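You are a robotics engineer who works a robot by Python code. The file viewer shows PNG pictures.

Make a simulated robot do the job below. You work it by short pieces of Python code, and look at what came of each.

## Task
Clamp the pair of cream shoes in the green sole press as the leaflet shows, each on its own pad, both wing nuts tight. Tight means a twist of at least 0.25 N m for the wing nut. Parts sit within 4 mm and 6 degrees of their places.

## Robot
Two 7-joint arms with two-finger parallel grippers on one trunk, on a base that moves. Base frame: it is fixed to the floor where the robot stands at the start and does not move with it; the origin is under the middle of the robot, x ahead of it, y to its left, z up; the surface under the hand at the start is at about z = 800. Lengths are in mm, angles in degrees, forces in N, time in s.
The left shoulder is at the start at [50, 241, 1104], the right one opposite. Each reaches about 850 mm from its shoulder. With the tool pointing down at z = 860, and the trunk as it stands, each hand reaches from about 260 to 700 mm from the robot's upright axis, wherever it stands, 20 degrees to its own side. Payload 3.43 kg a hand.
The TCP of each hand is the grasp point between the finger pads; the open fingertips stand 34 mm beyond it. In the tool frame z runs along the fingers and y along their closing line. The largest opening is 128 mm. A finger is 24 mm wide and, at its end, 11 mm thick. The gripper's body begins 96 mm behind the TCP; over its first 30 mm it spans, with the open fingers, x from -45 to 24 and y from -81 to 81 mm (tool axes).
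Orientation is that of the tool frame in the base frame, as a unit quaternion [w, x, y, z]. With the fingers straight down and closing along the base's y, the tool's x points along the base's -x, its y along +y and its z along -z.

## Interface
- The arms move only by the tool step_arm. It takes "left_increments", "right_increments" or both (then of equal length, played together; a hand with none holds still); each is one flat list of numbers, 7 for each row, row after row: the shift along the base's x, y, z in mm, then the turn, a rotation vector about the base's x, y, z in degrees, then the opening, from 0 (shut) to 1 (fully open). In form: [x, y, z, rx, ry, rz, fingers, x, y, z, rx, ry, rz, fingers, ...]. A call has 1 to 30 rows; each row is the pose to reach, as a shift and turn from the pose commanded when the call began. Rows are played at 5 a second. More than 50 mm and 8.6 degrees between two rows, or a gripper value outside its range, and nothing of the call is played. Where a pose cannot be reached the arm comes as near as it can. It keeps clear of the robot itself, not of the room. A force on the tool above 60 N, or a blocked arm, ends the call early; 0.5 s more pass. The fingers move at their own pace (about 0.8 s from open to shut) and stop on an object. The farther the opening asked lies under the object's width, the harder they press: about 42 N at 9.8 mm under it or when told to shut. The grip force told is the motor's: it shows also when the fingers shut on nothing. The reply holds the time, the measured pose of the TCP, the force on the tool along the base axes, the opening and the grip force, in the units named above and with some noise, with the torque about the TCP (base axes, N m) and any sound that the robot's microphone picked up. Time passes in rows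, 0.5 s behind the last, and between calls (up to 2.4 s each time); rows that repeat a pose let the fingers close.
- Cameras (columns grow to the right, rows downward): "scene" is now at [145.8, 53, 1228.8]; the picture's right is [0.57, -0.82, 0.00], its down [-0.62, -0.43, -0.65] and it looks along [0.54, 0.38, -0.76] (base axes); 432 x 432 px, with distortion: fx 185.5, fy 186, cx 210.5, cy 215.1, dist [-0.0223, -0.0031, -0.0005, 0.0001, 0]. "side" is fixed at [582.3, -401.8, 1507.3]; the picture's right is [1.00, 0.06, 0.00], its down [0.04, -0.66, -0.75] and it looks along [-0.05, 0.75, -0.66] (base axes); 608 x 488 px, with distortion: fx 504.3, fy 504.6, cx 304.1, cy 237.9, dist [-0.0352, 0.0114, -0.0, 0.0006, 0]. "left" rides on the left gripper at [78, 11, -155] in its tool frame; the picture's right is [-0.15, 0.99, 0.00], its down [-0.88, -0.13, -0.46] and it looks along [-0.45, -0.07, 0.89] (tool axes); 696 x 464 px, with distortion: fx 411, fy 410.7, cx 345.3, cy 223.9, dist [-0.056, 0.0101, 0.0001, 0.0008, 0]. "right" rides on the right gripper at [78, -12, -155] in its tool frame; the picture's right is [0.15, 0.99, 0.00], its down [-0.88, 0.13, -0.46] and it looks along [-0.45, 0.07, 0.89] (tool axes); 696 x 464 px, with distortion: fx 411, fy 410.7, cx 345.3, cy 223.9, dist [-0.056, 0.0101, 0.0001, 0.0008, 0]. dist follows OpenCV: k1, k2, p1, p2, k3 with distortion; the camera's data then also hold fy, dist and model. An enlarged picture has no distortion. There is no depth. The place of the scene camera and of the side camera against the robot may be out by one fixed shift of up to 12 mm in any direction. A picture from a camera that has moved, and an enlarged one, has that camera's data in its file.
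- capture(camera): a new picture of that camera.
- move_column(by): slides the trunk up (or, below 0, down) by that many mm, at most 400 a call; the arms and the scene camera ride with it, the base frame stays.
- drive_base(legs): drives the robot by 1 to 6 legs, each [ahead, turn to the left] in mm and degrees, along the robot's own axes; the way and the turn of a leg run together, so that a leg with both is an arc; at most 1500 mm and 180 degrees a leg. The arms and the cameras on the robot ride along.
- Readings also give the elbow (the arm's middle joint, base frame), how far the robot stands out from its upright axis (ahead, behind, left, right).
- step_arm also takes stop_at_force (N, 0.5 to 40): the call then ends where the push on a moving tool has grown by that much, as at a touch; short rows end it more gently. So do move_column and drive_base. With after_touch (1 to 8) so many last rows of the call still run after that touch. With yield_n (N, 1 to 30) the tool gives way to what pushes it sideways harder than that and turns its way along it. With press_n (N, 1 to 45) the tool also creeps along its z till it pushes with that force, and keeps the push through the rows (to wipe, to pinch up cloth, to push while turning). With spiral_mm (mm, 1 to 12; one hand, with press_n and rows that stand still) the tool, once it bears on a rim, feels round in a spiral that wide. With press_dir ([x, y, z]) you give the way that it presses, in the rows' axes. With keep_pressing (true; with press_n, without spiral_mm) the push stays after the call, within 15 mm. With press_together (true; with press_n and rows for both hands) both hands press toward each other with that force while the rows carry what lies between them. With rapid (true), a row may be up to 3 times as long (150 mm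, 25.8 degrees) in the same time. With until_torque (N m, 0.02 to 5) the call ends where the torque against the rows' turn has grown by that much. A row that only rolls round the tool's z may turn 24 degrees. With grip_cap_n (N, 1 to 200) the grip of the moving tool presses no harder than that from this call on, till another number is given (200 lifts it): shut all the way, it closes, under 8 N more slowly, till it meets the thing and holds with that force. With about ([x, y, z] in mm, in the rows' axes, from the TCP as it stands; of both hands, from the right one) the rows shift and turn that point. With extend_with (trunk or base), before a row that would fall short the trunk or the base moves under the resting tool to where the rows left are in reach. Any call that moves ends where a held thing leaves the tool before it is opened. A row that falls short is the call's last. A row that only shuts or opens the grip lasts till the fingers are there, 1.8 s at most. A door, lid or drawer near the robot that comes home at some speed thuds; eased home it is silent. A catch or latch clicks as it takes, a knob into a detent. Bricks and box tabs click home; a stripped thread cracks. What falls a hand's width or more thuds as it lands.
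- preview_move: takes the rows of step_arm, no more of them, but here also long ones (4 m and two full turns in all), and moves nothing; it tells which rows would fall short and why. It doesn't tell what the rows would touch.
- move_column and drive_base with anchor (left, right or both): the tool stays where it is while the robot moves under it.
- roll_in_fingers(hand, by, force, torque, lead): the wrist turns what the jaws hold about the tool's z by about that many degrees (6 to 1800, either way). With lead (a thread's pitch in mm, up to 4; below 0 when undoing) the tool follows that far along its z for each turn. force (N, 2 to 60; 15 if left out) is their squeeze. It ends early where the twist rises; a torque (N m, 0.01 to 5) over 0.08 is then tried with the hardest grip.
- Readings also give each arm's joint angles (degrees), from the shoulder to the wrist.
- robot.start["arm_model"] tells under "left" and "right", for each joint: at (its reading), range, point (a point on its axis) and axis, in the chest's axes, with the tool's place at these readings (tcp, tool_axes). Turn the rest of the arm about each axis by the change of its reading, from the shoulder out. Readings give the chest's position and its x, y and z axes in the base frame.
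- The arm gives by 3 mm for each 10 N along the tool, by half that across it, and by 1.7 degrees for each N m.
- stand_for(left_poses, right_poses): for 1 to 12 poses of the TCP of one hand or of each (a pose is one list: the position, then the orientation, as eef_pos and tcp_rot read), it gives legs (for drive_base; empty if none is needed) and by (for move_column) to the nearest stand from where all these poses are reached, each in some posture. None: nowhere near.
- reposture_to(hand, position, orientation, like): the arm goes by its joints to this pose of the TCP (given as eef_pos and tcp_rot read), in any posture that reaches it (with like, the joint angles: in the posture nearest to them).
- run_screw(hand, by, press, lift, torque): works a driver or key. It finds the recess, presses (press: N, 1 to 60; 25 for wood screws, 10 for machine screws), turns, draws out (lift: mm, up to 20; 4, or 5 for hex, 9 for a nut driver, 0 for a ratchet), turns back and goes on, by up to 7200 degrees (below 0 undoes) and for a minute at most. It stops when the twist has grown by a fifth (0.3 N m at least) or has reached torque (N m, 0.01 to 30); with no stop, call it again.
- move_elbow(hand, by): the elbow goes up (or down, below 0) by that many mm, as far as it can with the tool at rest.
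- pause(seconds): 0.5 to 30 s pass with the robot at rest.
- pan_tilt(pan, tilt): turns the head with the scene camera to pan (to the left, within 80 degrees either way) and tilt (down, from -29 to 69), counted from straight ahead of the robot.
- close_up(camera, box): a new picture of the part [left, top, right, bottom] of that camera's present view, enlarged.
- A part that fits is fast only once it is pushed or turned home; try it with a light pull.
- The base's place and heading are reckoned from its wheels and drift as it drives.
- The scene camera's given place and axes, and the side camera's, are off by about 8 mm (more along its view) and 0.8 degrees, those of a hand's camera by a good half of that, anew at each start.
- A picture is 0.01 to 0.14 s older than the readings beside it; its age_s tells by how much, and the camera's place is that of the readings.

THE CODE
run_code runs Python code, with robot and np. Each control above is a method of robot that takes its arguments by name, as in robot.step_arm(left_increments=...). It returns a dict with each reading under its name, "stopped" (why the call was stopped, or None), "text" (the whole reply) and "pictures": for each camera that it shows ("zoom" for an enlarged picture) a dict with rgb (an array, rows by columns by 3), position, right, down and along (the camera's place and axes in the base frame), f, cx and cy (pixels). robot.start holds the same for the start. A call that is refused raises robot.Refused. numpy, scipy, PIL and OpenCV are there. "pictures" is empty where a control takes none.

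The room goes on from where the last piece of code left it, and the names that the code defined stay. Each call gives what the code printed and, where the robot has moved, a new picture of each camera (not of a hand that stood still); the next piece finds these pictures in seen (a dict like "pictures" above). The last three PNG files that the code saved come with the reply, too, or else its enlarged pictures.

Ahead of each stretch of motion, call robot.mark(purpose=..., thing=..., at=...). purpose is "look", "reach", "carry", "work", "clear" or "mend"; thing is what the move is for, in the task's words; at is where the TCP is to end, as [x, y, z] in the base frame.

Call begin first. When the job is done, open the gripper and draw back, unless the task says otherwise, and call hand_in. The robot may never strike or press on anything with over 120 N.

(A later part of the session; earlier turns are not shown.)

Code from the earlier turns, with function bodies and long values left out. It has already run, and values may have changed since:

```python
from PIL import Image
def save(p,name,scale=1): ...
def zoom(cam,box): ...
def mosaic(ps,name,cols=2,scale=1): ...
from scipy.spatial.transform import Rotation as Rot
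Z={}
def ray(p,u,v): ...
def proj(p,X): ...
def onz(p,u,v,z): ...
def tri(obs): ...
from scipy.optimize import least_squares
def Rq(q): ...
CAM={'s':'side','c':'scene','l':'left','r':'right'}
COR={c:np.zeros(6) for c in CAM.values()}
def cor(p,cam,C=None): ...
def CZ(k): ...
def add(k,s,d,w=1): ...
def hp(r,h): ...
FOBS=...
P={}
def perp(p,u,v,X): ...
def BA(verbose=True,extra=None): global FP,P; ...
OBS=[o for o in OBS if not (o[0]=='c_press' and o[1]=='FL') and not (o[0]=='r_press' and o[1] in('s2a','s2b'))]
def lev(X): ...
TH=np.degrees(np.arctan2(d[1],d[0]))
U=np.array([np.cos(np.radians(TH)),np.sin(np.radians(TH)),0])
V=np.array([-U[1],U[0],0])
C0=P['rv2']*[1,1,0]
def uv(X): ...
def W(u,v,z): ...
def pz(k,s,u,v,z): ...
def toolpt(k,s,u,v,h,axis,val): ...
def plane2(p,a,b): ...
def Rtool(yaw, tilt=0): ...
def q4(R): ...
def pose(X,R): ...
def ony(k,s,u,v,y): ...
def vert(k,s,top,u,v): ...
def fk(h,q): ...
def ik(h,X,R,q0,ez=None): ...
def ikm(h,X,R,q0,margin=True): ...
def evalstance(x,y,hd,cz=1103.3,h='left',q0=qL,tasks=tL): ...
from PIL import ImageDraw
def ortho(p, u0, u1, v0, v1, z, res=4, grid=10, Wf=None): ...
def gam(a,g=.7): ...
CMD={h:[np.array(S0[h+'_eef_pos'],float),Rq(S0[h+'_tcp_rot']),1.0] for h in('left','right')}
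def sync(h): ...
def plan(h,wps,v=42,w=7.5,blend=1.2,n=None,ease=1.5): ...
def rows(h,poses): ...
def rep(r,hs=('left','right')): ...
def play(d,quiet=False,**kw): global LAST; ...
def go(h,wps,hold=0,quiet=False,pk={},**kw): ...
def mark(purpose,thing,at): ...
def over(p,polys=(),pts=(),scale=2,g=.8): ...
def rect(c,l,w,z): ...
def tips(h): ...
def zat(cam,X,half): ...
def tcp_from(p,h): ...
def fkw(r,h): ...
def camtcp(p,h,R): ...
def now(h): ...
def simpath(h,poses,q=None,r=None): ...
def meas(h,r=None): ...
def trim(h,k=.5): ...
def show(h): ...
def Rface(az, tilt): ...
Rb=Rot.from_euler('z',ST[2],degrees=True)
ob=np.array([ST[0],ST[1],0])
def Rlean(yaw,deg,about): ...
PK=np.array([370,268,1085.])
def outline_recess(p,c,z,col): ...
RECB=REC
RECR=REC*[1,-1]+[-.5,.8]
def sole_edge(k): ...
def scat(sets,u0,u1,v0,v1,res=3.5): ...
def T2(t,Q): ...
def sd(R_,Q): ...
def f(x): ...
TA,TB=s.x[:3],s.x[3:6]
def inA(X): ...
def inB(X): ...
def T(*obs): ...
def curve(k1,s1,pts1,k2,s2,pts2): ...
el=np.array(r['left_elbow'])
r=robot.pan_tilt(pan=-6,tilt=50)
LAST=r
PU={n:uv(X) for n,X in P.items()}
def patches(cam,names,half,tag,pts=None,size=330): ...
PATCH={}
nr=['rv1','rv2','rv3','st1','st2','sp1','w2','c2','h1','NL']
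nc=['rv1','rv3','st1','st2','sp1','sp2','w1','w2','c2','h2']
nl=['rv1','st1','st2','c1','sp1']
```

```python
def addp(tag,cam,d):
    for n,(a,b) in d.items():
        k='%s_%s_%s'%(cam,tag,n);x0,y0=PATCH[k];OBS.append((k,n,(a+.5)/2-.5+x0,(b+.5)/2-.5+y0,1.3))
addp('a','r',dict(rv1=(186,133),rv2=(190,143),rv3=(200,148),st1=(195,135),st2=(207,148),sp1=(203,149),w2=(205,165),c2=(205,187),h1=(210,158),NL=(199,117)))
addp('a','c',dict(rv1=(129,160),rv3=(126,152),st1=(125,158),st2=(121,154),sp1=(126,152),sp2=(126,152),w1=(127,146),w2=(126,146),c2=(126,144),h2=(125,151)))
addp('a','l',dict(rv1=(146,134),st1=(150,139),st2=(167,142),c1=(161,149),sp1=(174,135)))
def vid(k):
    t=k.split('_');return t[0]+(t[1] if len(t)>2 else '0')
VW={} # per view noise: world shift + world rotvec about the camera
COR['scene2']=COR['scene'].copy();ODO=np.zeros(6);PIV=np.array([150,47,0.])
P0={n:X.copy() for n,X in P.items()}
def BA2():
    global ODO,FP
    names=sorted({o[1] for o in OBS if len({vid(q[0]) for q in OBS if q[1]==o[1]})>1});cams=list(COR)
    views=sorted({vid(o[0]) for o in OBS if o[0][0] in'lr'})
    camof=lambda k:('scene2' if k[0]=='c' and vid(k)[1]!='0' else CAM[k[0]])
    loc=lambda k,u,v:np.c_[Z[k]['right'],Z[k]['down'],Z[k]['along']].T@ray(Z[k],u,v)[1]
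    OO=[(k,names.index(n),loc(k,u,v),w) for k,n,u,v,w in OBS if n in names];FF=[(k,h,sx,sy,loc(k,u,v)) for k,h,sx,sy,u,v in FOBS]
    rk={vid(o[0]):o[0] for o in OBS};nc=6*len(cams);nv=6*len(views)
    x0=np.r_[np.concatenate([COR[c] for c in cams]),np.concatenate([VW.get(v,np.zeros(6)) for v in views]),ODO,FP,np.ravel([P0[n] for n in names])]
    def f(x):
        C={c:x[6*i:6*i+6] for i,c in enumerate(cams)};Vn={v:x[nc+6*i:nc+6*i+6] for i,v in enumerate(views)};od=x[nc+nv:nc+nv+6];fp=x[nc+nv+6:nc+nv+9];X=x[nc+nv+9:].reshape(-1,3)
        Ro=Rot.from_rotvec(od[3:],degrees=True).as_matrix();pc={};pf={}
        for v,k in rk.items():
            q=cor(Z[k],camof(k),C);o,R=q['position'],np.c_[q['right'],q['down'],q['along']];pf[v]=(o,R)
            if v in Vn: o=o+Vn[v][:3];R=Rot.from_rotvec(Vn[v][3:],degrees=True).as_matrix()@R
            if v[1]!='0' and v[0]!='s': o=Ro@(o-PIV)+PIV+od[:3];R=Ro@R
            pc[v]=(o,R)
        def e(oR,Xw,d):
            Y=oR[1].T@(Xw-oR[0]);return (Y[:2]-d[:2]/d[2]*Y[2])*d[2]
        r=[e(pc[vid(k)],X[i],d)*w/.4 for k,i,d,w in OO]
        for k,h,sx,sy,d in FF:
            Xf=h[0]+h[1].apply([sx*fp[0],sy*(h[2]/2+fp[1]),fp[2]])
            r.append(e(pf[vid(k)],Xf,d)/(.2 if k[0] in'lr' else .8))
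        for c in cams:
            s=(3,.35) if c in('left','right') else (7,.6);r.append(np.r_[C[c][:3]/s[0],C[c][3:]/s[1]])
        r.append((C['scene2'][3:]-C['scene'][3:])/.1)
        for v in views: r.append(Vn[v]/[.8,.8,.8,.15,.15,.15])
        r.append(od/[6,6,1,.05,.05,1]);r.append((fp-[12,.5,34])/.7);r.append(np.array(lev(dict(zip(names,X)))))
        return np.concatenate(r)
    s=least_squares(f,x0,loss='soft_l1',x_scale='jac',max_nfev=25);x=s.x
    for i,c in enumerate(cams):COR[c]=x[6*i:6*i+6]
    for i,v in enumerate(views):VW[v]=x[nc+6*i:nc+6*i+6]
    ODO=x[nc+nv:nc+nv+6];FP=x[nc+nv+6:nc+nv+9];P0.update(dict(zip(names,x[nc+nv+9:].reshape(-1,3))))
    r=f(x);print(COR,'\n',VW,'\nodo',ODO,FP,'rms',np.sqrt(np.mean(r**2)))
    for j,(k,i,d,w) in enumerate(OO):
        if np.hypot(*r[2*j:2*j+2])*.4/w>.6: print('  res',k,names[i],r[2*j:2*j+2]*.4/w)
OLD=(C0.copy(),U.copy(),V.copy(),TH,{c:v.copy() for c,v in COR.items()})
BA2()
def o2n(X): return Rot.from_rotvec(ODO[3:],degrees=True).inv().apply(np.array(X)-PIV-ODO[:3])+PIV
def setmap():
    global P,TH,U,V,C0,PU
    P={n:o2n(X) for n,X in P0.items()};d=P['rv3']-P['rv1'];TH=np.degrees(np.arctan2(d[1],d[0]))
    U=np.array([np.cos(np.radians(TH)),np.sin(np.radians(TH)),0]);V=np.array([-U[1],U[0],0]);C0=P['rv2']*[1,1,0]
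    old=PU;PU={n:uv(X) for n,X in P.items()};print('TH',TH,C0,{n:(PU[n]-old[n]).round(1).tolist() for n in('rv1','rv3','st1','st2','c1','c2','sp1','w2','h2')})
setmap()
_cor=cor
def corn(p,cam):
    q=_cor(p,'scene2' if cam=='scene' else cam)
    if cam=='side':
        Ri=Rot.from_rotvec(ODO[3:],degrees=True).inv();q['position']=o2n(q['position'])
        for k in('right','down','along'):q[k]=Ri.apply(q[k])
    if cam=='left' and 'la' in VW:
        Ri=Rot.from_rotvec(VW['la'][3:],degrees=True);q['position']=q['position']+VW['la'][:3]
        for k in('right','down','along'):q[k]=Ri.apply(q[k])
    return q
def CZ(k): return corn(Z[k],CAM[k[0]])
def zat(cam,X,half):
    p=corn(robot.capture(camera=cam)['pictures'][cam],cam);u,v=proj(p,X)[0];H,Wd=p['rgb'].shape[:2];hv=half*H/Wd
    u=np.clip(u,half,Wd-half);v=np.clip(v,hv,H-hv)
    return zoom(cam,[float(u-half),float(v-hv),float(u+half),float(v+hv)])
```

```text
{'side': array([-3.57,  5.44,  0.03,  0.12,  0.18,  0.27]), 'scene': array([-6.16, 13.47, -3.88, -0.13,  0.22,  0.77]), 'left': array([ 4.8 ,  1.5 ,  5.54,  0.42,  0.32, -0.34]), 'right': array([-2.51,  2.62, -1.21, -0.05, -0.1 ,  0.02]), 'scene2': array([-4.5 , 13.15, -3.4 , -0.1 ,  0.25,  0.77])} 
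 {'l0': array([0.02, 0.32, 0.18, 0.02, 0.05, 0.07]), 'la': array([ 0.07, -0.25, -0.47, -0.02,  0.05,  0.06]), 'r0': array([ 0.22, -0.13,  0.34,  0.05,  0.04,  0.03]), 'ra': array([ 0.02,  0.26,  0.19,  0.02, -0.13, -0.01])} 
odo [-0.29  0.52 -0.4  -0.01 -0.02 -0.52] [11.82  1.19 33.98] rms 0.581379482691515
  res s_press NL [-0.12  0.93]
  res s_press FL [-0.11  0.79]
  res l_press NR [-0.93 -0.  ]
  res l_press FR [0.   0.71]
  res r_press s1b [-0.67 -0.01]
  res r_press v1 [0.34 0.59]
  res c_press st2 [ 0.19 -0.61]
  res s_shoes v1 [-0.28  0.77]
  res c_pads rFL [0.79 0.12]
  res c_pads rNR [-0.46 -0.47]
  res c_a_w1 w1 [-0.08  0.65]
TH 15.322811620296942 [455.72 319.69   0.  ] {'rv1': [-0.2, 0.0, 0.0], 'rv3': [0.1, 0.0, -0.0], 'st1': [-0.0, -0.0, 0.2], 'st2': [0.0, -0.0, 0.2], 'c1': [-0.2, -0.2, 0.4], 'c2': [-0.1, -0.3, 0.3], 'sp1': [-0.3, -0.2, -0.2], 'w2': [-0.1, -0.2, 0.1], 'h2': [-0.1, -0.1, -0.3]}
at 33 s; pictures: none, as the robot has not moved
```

```python
ZS=825.3;LEAN=7
def shoe_poses(Tt,c,vc):
    Rp=Rtool(TH,LEAN);tip=W(55,vc,ZS+24);Xp=tip-Rp.apply([0,0,34])
    q=uv(Xp);th=Tt[2];l=T2([0,0,-th],q[:2]-Tt[:2])+c[:2]
    return (W(*l,q[2]-ZS+800),Rot.from_euler('z',-th,degrees=True)*Rp),(Xp,Rp)
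cA,cB=PU['c1'],PU['c2']
pickB,placeB=shoe_poses(TB,cB,62.8);pickA,placeA=shoe_poses(TA,cA,-61.9)
print(uv(pickB[0]),uv(placeB[0]),uv(pickA[0]),uv(placeA[0]))
sync('right')
mark('reach','cream shoe for the red pad',pickB[0])
up=np.array([0,0,1.])
a=plan('right',[(pickB[0]+up*115,pickB[1],.68),(pickB[0]+up*80,None,None,25)])
for (q,e,el),p in list(zip(simpath('right',a),a))[::2]: print(uv(p[0]).round(0),q.round(0),round(e,1),el.round(0))
t=robot.preview_move(right_increments=rows('right',a))['text'];print(t)
if t.startswith('every'): r=play({'right':a});show('right')
def soleW(Tt,c,R_,z): return [W(*(T2([0,0,-Tt[2]],q-Tt[:2])+c[:2]),z) for q in R_[::12]]
Z['r_1']=zoom('right',[100,0,600,360]);Z['c_1']=zat('scene',W(0,-330,850),70)
pl=[soleW(TB,cB,RECR,800)];pts=[P[n] for n in('c2','s2a','s2b','s2c','s2d','v2')]+tips('right')
mosaic([over(CZ('r_1'),pl,pts,1.4),over(CZ('c_1'),pl,pts,1.5)],'z1.png')
```

```text
[  39.85 -330.72  857.75] [ 50.86  62.8  883.05] [ -62.14 -206.68  857.75] [ 50.86 -61.9  883.05]
[ -16.  -62. 1092.] [106.  11. -66.  92. -72. 115. -90.] 0.0 [  53. -324. 1197.]
[  -2. -130. 1062.] [101.  24. -65. 107. -72. 115. -84.] 0.0 [  68. -391. 1168.]
[  13. -200. 1031.] [ 96.  38. -63. 120. -74. 115. -82.] 0.0 [  63. -465. 1139.]
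[  27. -268. 1001.] [ 88.  53. -59. 129. -77. 114. -85.] 0.0 [  36. -540. 1110.]
[  39. -328.  967.] [ 76.  66. -51. 135. -83. 112. -92.] 0.0 [ -11. -603. 1084.]
[  40. -331.  938.] [ 69.  69. -51. 136. -88. 109. -93.] 0.0 [ -21. -612. 1072.]
every row is in reach
t 35.9 stopped: None
right uv [  38.73 -331.2   937.8 ] rot(u,v,z) [-0.12 -6.93 -1.51] w 87.0 grip 0.0 F [-0.1, 0.2, -0.2] M [0.0, 0.02, -0.05] 
   q [104.5, 73.0, -89.6, 136.8, -83.7, 96.2, -94.2] elbow [ -36. -625. 1136.] off [-0.95 -0.75  0.05] [-0.05  0.06  0.17]
["right joints allow a turn about the tool's z of: [260.0, -70.0]"]
right mean pose [  38.81 -331.54  938.17] [-0.11 -6.92 -1.57] off [-1.04 -0.82  0.43] [-0.04  0.08  0.11]
at 36 s; pictures: scene, right, side, z1.png
```

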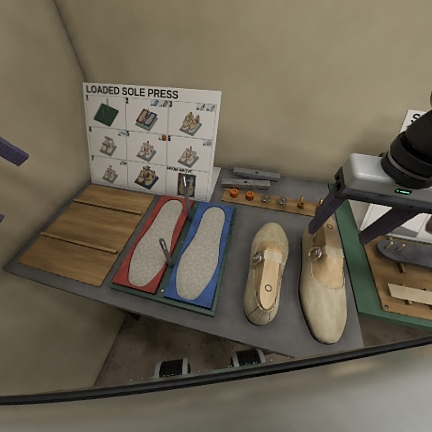

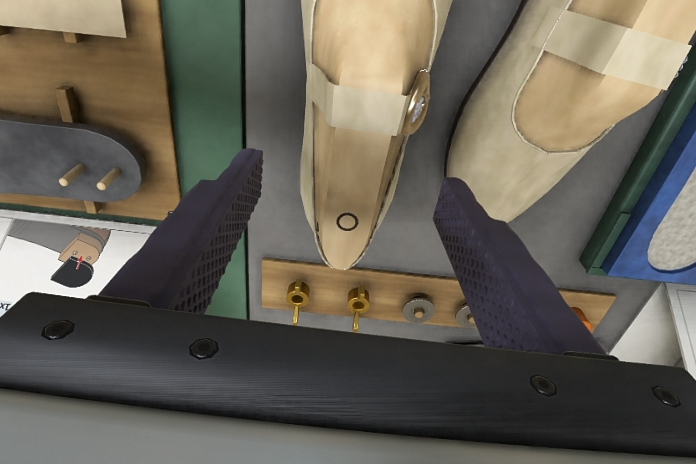

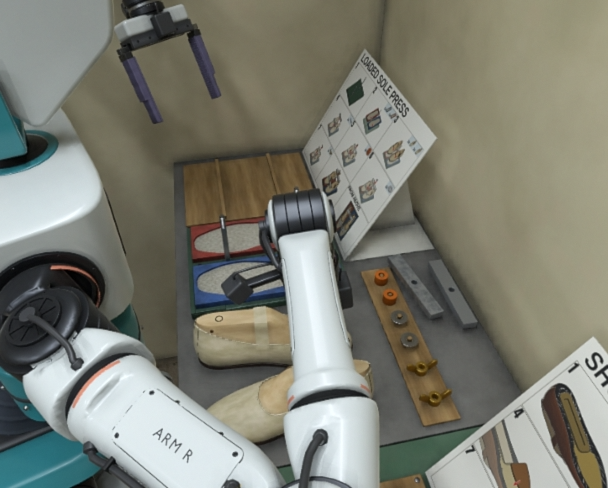

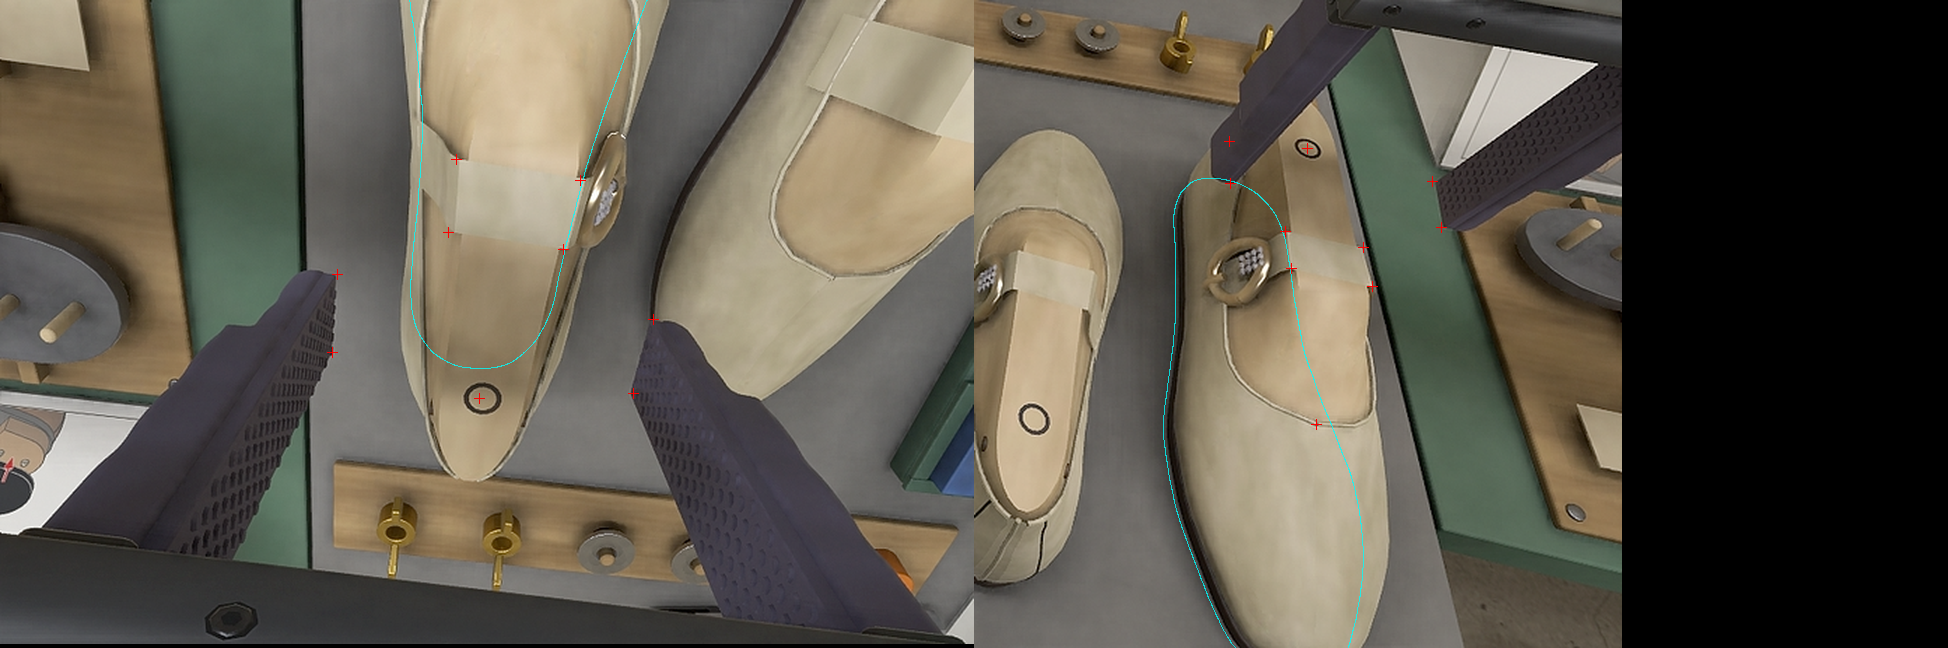

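```python
Z['r_b_nuts']=zoom('right',[265,255,385,345]);Z['r_b_wash']=zoom('right',[380,270,496,347])
trim('right',.7)
r=go('right',[(pickB[0],pickB[1],.66,22)],quiet=True);print(r['stopped'],r['right_force'])
r=go('right',[(None,None,.3)],hold=1)
GB=show('right');Z['r_g0']=zoom('right',[200,0,500,300])
mark('carry','cream shoe',placeB[0])
r=go('right',[(CMD['right'][0]+up*25,None,None,12)]);show('right');Z['r_g1']=zoom('right',[200,0,500,300])
mosaic([gam(Z['r_g0']['rgb']),gam(Z['r_g1']['rgb'])],'z1.png',scale=1.3)
```

```text
None [0.0, 0.2, -0.1]
t 39.3 stopped: None
right uv [  40.76 -330.62  856.2 ] rot(u,v,z) [-0.02 -7.05 -1.63] w 68.9 grip 42.2 F [0.7, -0.4, -1.1] M [0.11, -0.03, -0.11] 
   q [92.7, 73.4, -96.3, 138.1, -99.3, 86.7, -92.8] elbow [ -36. -626. 1105.] off [ 0.85  0.35 -1.55] [ 0.09 -0.03  0.06]
["right joints allow a turn about the tool's z of: [260.0, -80.0]"]
right mean pose [  40.23 -330.36  857.76] [-0.13 -6.95 -1.71] off [0.38 0.36 0.01] [-0.03  0.04 -0.02]
t 40.4 stopped: None
right uv [  40.12 -329.92  881.7 ] rot(u,v,z) [-0.14 -7.04 -1.63] w 68.9 grip 41.7 F [0.0, -1.1, -5.2] M [0.04, -0.14, 0.0] 
   q [98.4, 73.5, -96.2, 138.3, -94.1, 89.2, -93.2] elbow [ -37. -626. 1119.] off [ 0.05  0.85 -1.05] [-0.03 -0.05  0.06]
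["right joints allow a turn about the tool's z of: [260.0, -70.0]"]
right mean pose [  39.43 -330.36  882.19] [-0.17 -7.02 -1.7 ] off [-0.41  0.36 -0.55] [-0.06 -0.04 -0.02]
at 40 s; pictures: scene, right, side, z1.png
```

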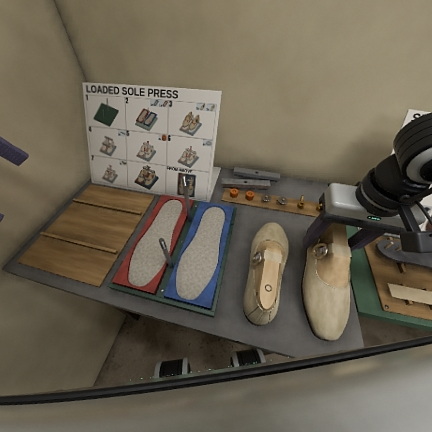

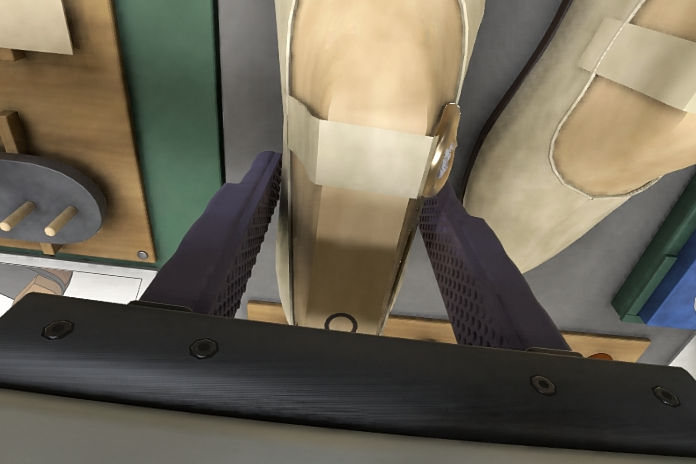

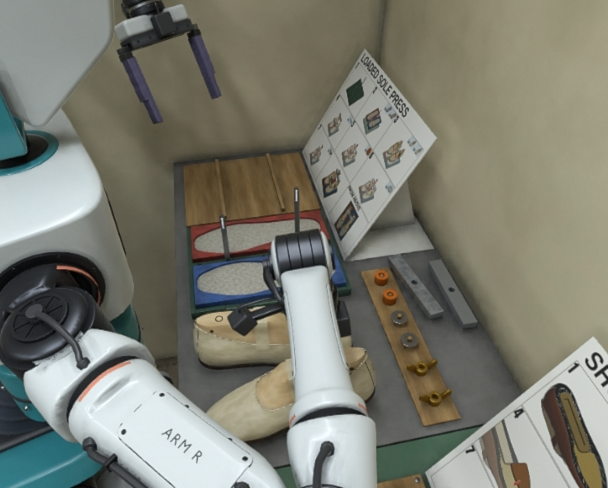

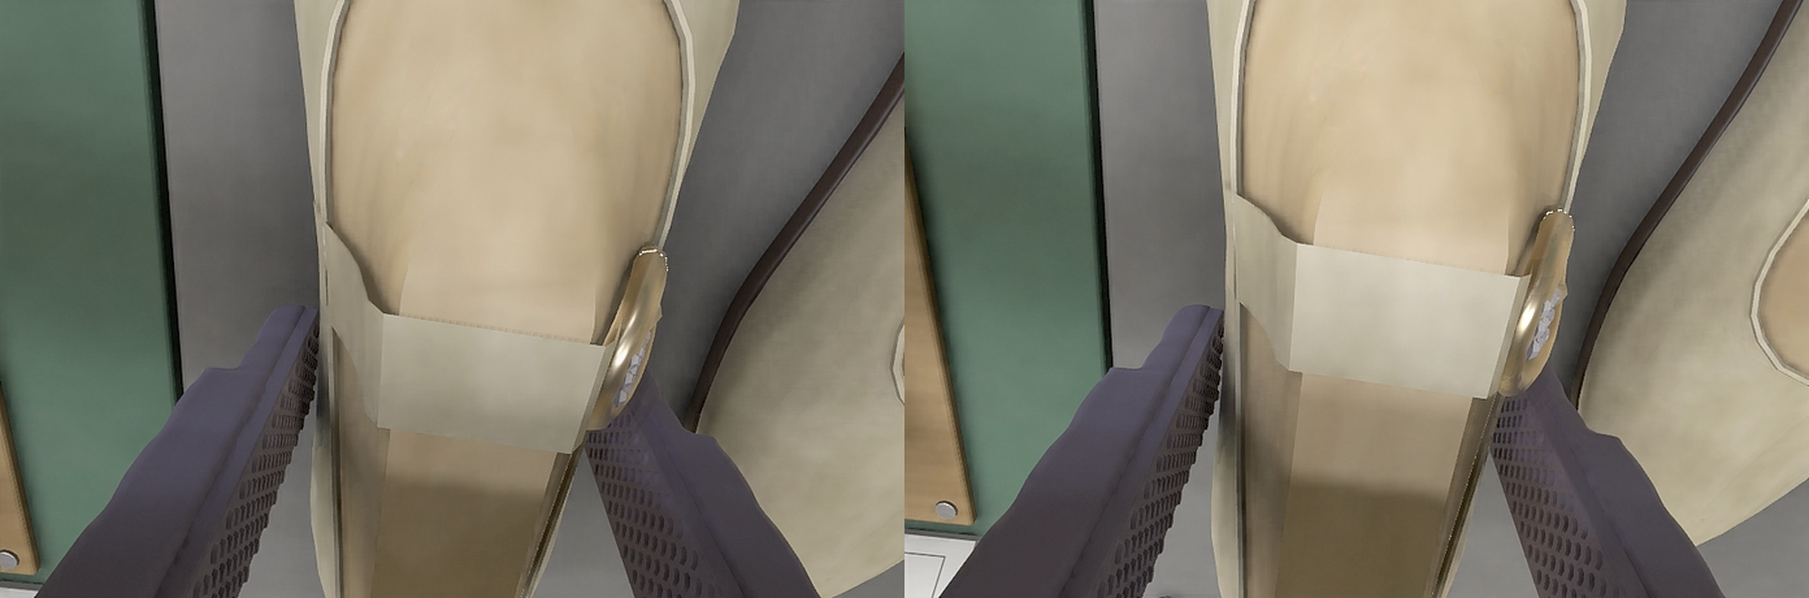

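```python
Z['c_1']=zat('scene',W(-30,-330,850),62);Z['s_1']=zat('side',W(-60,-330,830),70);Z['r_1']=zoom('right',[200,90,540,350]);Z['l_1']=zat('left',W(-10,-330,850),85)
mosaic([over(CZ('c_1'),[],[],2),over(CZ('s_1'),[soleW(TB,cB,RECR,800)],[],1.5)],'z1.png')
mosaic([over(CZ('r_1'),[],[],1.4),over(CZ('l_1'),[],[],1.4)],'z2.png')
print(LAST['right_force'],LAST['right_moment'])
```

```text
[0.0, -1.1, -5.2] [0.04, -0.14, 0.0]
at 40 s; pictures: z1.png, z2.png
```

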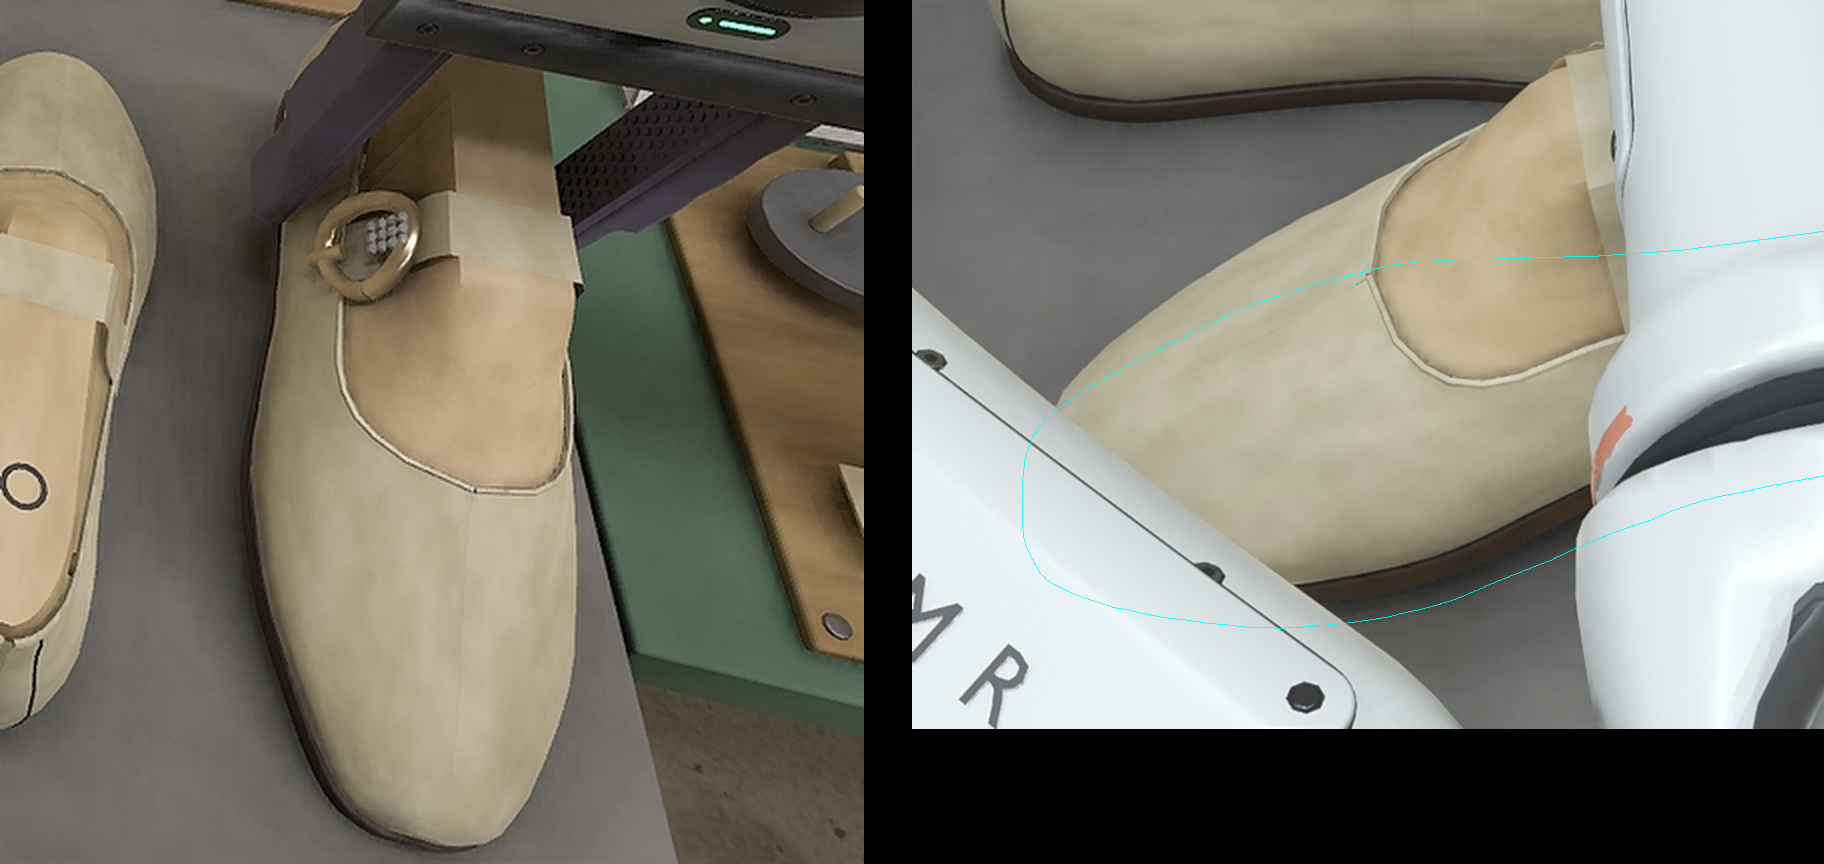

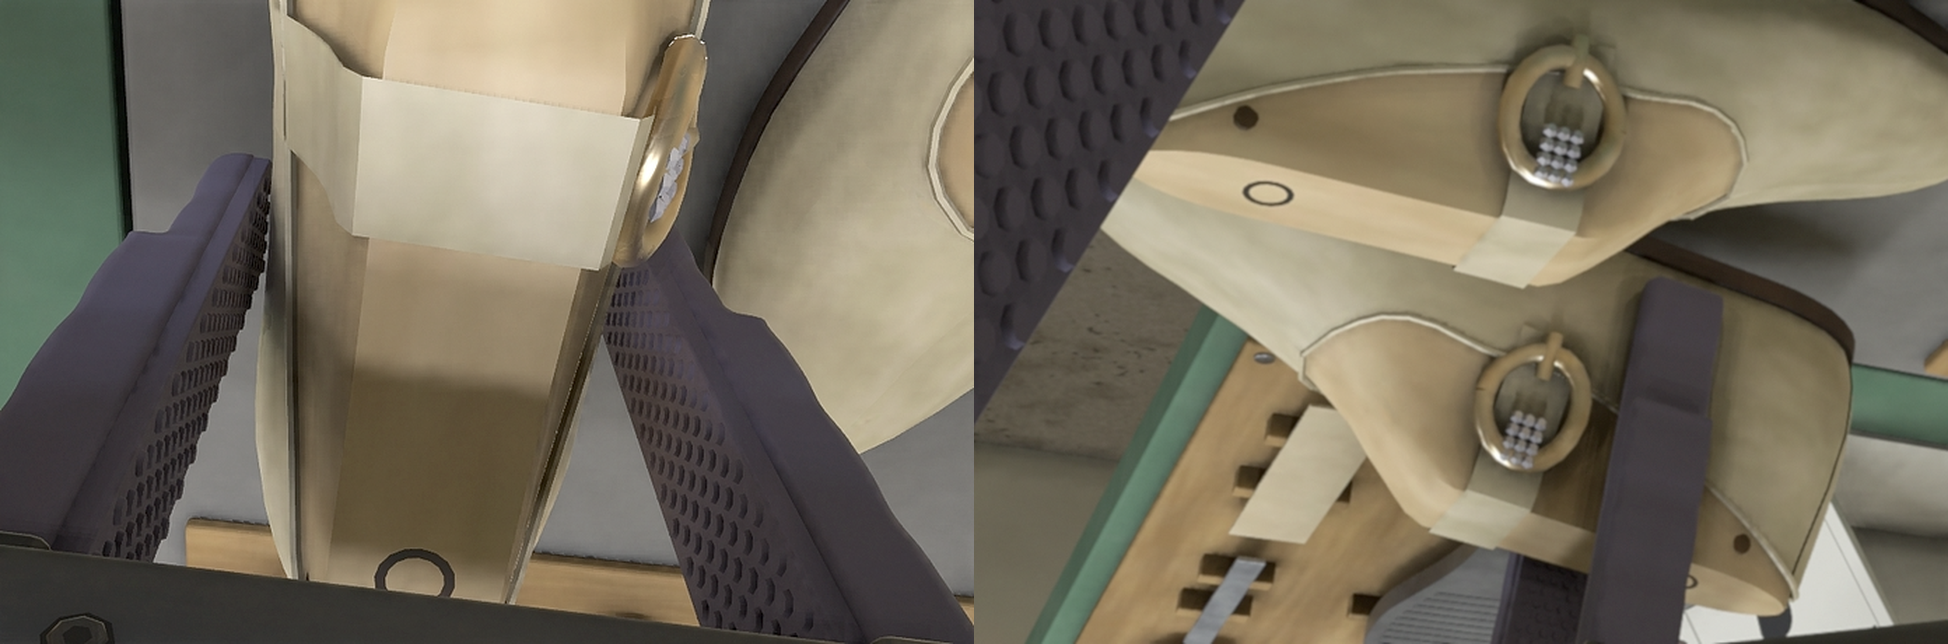

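```python
# shoe model in placed coordinates (red side), z from the sole
SM=dict(c=(83.9,62.9,92.2),v=(-43.7,58.7,57.2),fi=(10,45.3,92.3),ri=(29.8,45.8,92.3),fo=(10,78.8,92.3),ro=(29.9,78.6,92.3),hi=(96.6,46.6,82.2),ho=(96.6,78.9,82.2))
def shoe_fit(obs,side=1,x0=None):
    M=lambda n:np.array(SM[n])*[1,side,1]+([0,0,0] if side==1 else[.5,.8,0])
    O=[(CZ(k),(u+.5)/s-.5,(v+.5)/s-.5,M(n)) for k,s,n,u,v in obs];c=np.array([0,60.*side,0])
    Tf=lambda x,Q:Rot.from_rotvec(x[3:],degrees=True).apply(np.array(Q)-c)+c+x[:3]
    f=lambda x:np.concatenate([perp(p,u,v,W(*Tf(x,m))) for p,u,v,m in O])
    s=least_squares(f,x0 if x0 is not None else np.r_[0,0,825.,0,0,0],loss='soft_l1',f_scale=.7)
    print('shift',s.x[:3],'rot(u,v,z)',s.x[3:],'res',np.round(s.fun,1));return s.x,(lambda Q:Tf(s.x,Q))
x,Tf=shoe_fit([('c_1',2,'v',475,490),('c_1',2,'fo',448,255),('c_1',2,'ro',449,194),('c_1',2,'fi',581,283),('c_1',2,'ri',571,217),('s_1',1.5,'v',1368-912,274),
 ('r_1',1.4,'fi',363,76),('r_1',1.4,'ri',353,234),('r_1',1.4,'fo',640,119),('r_1',1.4,'ro',598,269),('r_1',1.4,'c',414,580),('l_1',1.4,'v',1303-974,355),('l_1',1.4,'ho',1742-974,543),('l_1',1.4,'fi',1431-974,534)],x0=np.r_[-10,-390,815.,0,0,0])
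print('toe',Tf([-131,55,0]),'heel',Tf([128,62,0]),'grip',Tf([55,62.8,24]))
```

```text
shift [  -6.44 -394.43  820.05] rot(u,v,z) [-1.66 -9.05 -2.21] res [-0.  -0.8  0.  -0.1  0.9  0.6  0.1 -0.3 -0.  -0.3  0.5 -0.3 -0.1 -1.5  0.7 -1.2  0.5 -1.2  0.1 -1.2 -0.4 -1.5  1.1  0.7  0.5  0.   1.5  0.7]
toe [-135.92 -334.69  799.51] heel [ 119.95 -337.07  840.19] grip [  44.19 -332.86  852.34]
at 40 s; pictures: none, as the robot has not moved
```

```python
mark('mend','cream shoe, grip nearer its balance point',pickB[0]+W(-22,0,-10)-W(0,0,0))
r=go('right',[(pickB[0]+up*0.3,None,None,9)],hold=0)
r=go('right',[(None,None,.72)],quiet=True)
Z['c_1']=zat('scene',W(-30,-330,850),62);Z['s_1']=zat('side',W(-60,-330,830),70);Z['r_1']=zoom('right',[200,90,540,350]);Z['l_1']=zat('left',W(-10,-330,850),85)
pts=[P[n] for n in('c2','s2a','s2b','s2c','s2d','v2')]
mosaic([over(CZ('c_1'),[soleW(TB,cB,RECR,800)],pts,1.8),over(CZ('r_1'),[],pts,1.4)],'z1.png')
```

```text
t 41.7 stopped: None
right uv [  40.88 -331.69  858.3 ] rot(u,v,z) [-0.24 -6.91 -1.51] w 68.9 grip 42.2 F [-0.3, 0.0, -3.3] M [0.01, 0.0, -0.01] 
   q [94.9, 73.3, -98.2, 138.0, -98.6, 86.3, -92.9] elbow [ -33. -628. 1110.] off [ 1.25 -0.65  0.25] [-0.16  0.05  0.16]
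["right joints allow a turn about the tool's z of: [260.0, -80.0]"]
at 43 s; pictures: scene, right, side, z1.png
```

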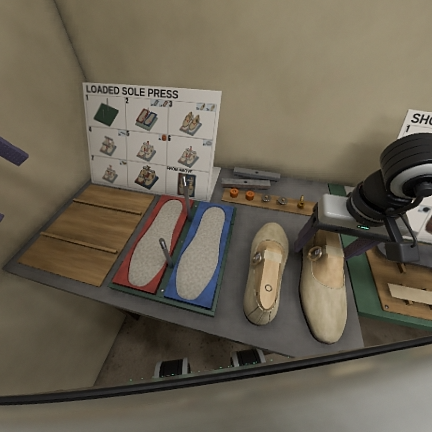

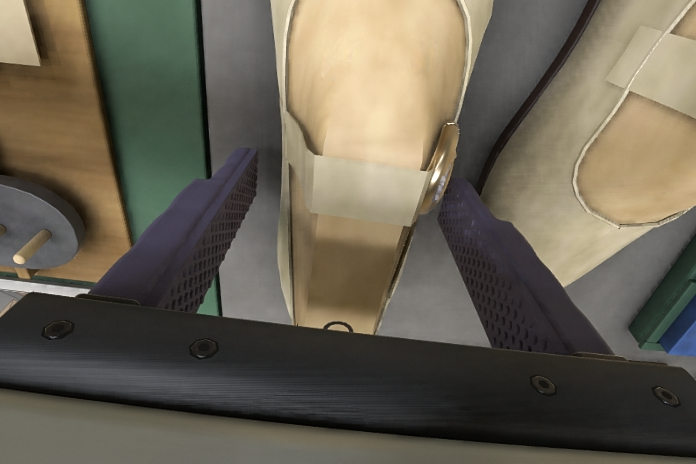

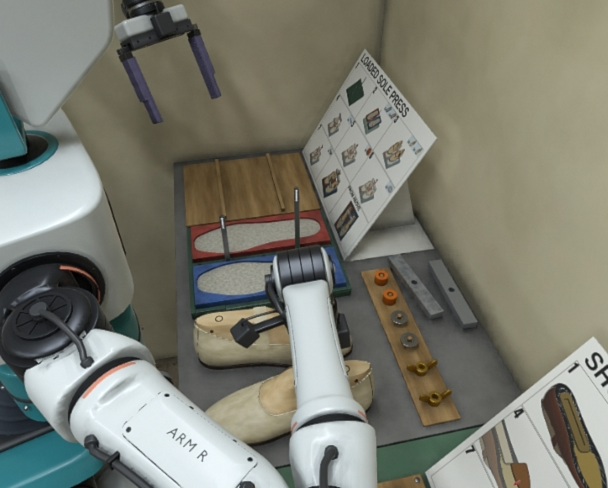

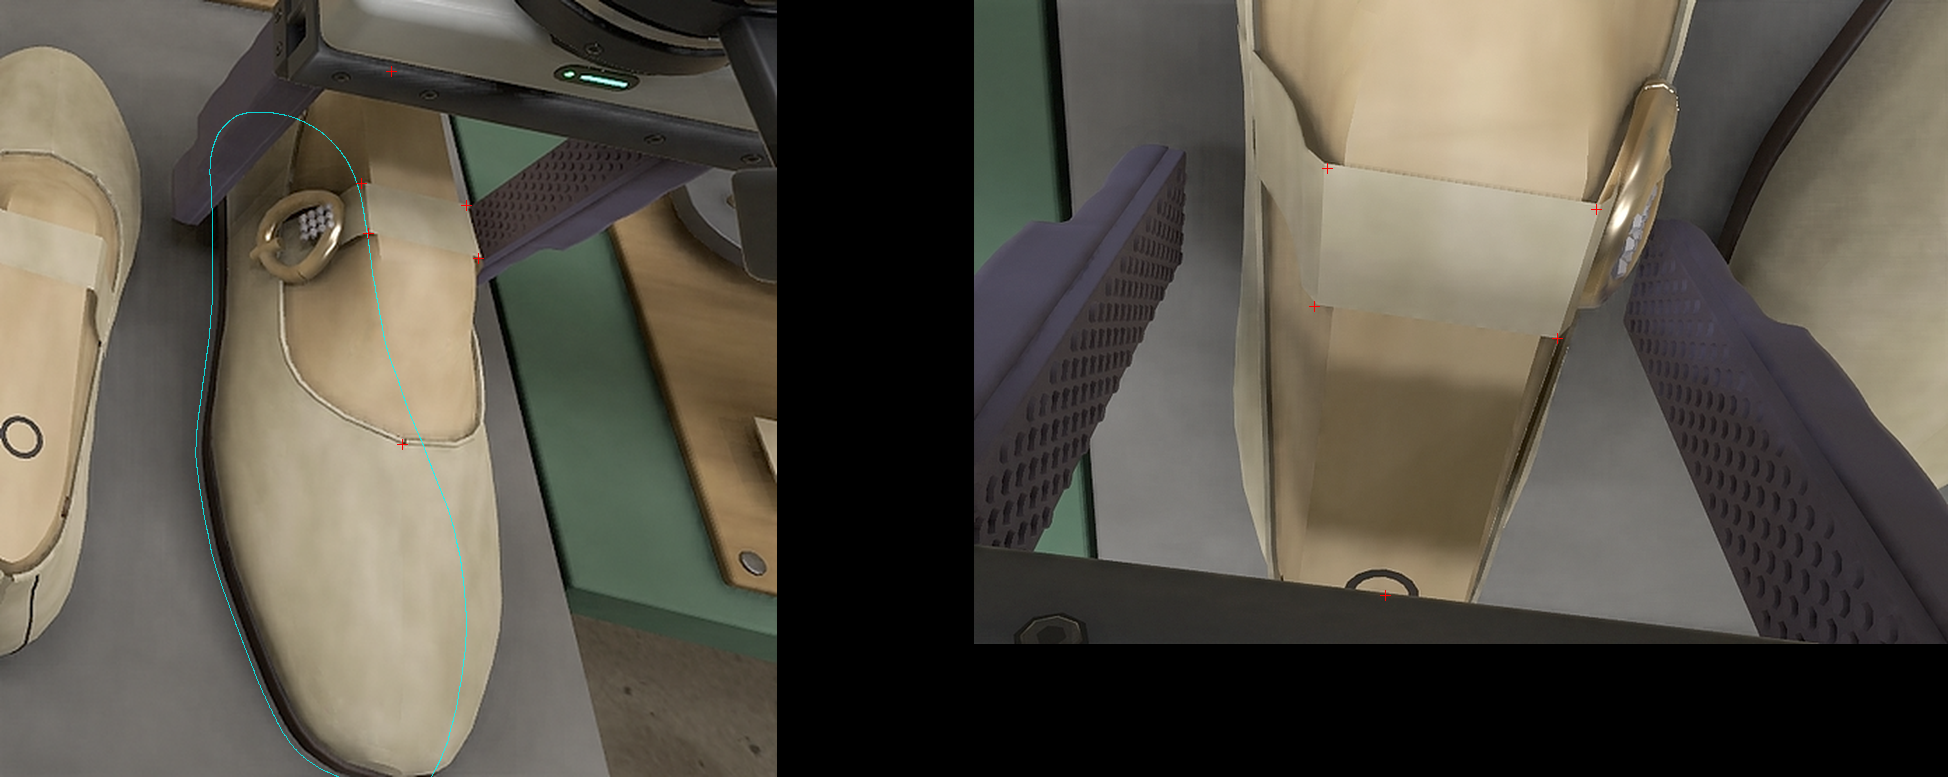

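```python
LEAN=3
def shoe_poses(Tt,c,vc,ug=29,zg=18):
    Rp=Rtool(TH,LEAN);tip=W(ug,vc,ZS+zg);Xp=tip-Rp.apply([0,0,34])
    q=uv(Xp);th=Tt[2];l=T2([0,0,-th],q[:2]-Tt[:2])+c[:2]
    return (W(*l,q[2]-ZS+800),Rot.from_euler('z',-th,degrees=True)*Rp),(Xp,Rp)
pickB,placeB=shoe_poses(TB,cB,62.6);pickA,placeA=shoe_poses(TA,cA,-61.7)
a=plan('right',[(pickB[0],pickB[1],.72,12)]);print(robot.preview_move(right_increments=rows('right',a))['text'])
r=play({'right':a},quiet=True)
r=go('right',[(None,None,.3)],hold=1)
GB=show('right');Z['r_g0']=zoom('right',[200,60,540,360])
mark('carry','cream shoe',placeB[0])
r=go('right',[(CMD['right'][0]+up*25,None,None,12)],hold=1);show('right');Z['r_g1']=zoom('right',[200,60,540,360])
mosaic([gam(Z['r_g0']['rgb']),gam(Z['r_g1']['rgb'])],'z1.png',scale=1.3)
```

```text
every row is in reach
t 46.2 stopped: None
right uv [  17.39 -331.89  850.8 ] rot(u,v,z) [-0.07 -3.11 -1.66] w 72.4 grip 42.0 F [-0.6, -0.6, 0.8] M [0.15, -0.05, 0.01] 
   q [93.5, 73.5, -98.2, 139.4, -96.0, 86.1, -91.7] elbow [ -34. -628. 1109.] off [ 1.57 -1.29 -1.15] [ 0.   -0.11  0.03]
["right joints allow a turn about the tool's z of: [260.0, -80.0]"]
right mean pose [  17.04 -331.69  851.62] [-0.07 -2.98 -1.76] off [ 0.83 -1.47 -0.33] [-0.03  0.01 -0.08]
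t 47.3 stopped: None
right uv [  16.13 -329.67  877.  ] rot(u,v,z) [-0.07 -3.11 -1.66] w 72.4 grip 42.4 F [0.2, 0.3, -5.1] M [0.0, -0.07, 0.03] 
   q [96.4, 73.7, -94.9, 139.6, -91.0, 89.4, -92.0] elbow [ -34. -628. 1115.] off [-0.23  0.51  0.05] [ 0.   -0.11  0.03]
["right joints allow a turn about the tool's z of: [260.0, -80.0]"]
right mean pose [  15.81 -330.02  877.57] [-0.09 -3.05 -1.72] off [-0.41  0.21  0.62] [-0.03 -0.06 -0.04]
at 47 s; pictures: scene, right, side, z1.png
```

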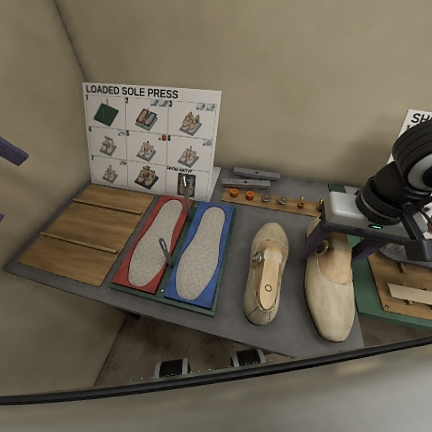

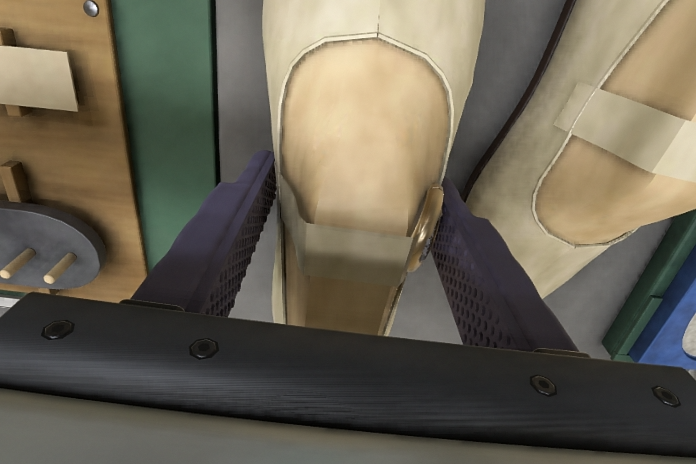

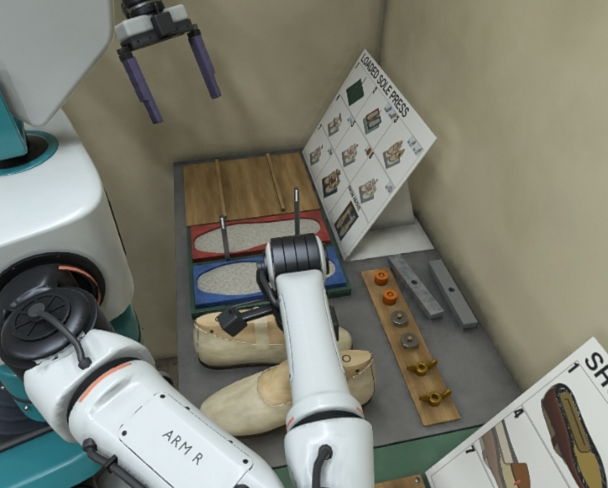

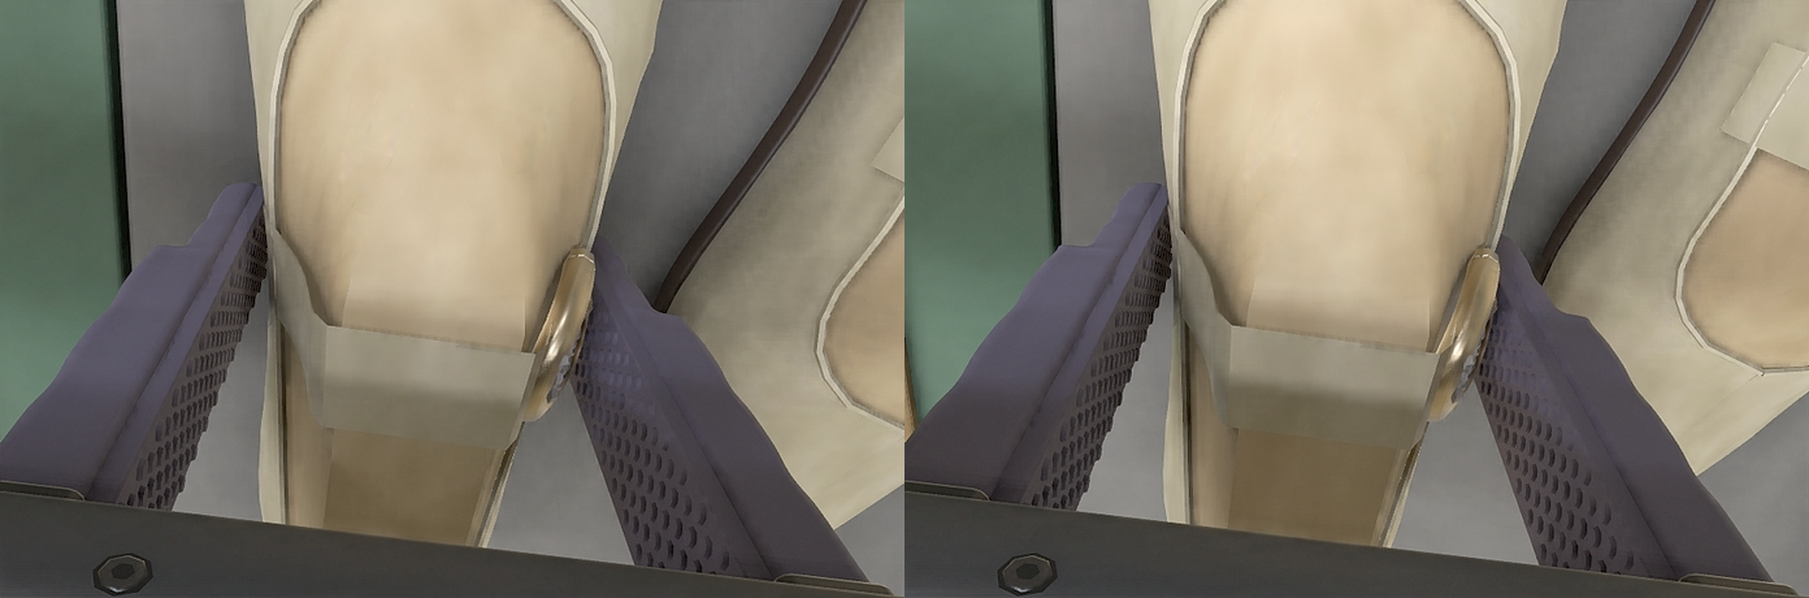

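```python
pb=uv(placeB[0]);print(pb)
a=plan('right',[(W(22,-325,975),None,None,32),(W(34,-90,1052),placeB[1],None,38),(W(pb[0],72,1052),None,None,36),(W(pb[0],67,940),None,None,32),(placeB[0]+up*11,None,None,15)],blend=1.5)
sp=simpath('right',a);print(len(a),np.array([s[0] for s in sp]).min(0).round(),np.array([s[0] for s in sp]).max(0).round())
t=robot.preview_move(right_increments=rows('right',a))['text'];print(t)
if t.startswith('every'): r=play({'right':a+[a[-1]]});show('right')
def shoelook(side,dz):
    R_=RECR if side==1 else RECB;M=[W(*(np.array(SM[n])*[1,side,1]+([0,0,0] if side==1 else[.5,.8,0])+[0,0,ZS+dz])) for n in SM]
    pl=[[W(*q,829) for q in R_[::10]]]
    Z['c_1']=zat('scene',W(-20,60*side,860),62);Z['r_1']=zoom('right',[200,0,540,345]);Z['l_1']=zat('left',W(0,60*side,850),135);Z['s_1']=zat('side',W(0,60*side,860),85)
    mosaic([over(CZ('c_1'),pl,M,2),over(CZ('r_1'),[],M,1.5)],'z1.png');Image.fromarray(over(CZ('l_1'),pl,M,2.2)).save('z2.png')
shoelook(1,11)
```

```text
[ 27.22  62.6  877.25]
23 [ 97.  -9. -96.  60. -89.  86. -92.] [116.  74. -77. 139. -68. 104. -79.]
every row is in reach
t 52.5 stopped: None
right uv [ 27.21  63.06 887.4 ] rot(u,v,z) [ 0.06 -3.01 -0.15] w 72.4 grip 41.9 F [0.6, 0.4, -5.3] M [-0.01, -0.04, 0.0] 
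   q [98.7, -5.9, -98.3, 71.6, -81.9, 84.4, -82.9] elbow [  28. -236. 1147.] off [-0.14  0.44 -0.85] [ 0.06  0.   -0.15]
["right joints allow a turn about the tool's z of: [260.0, -90.0]"]
right mean pose [ 27.08  62.85 888.6 ] [ 0.03 -3.05 -0.18] off [-0.14  0.25  0.35] [ 0.05 -0.04 -0.18]
at 52 s; pictures: scene, right, side, z2.png
```

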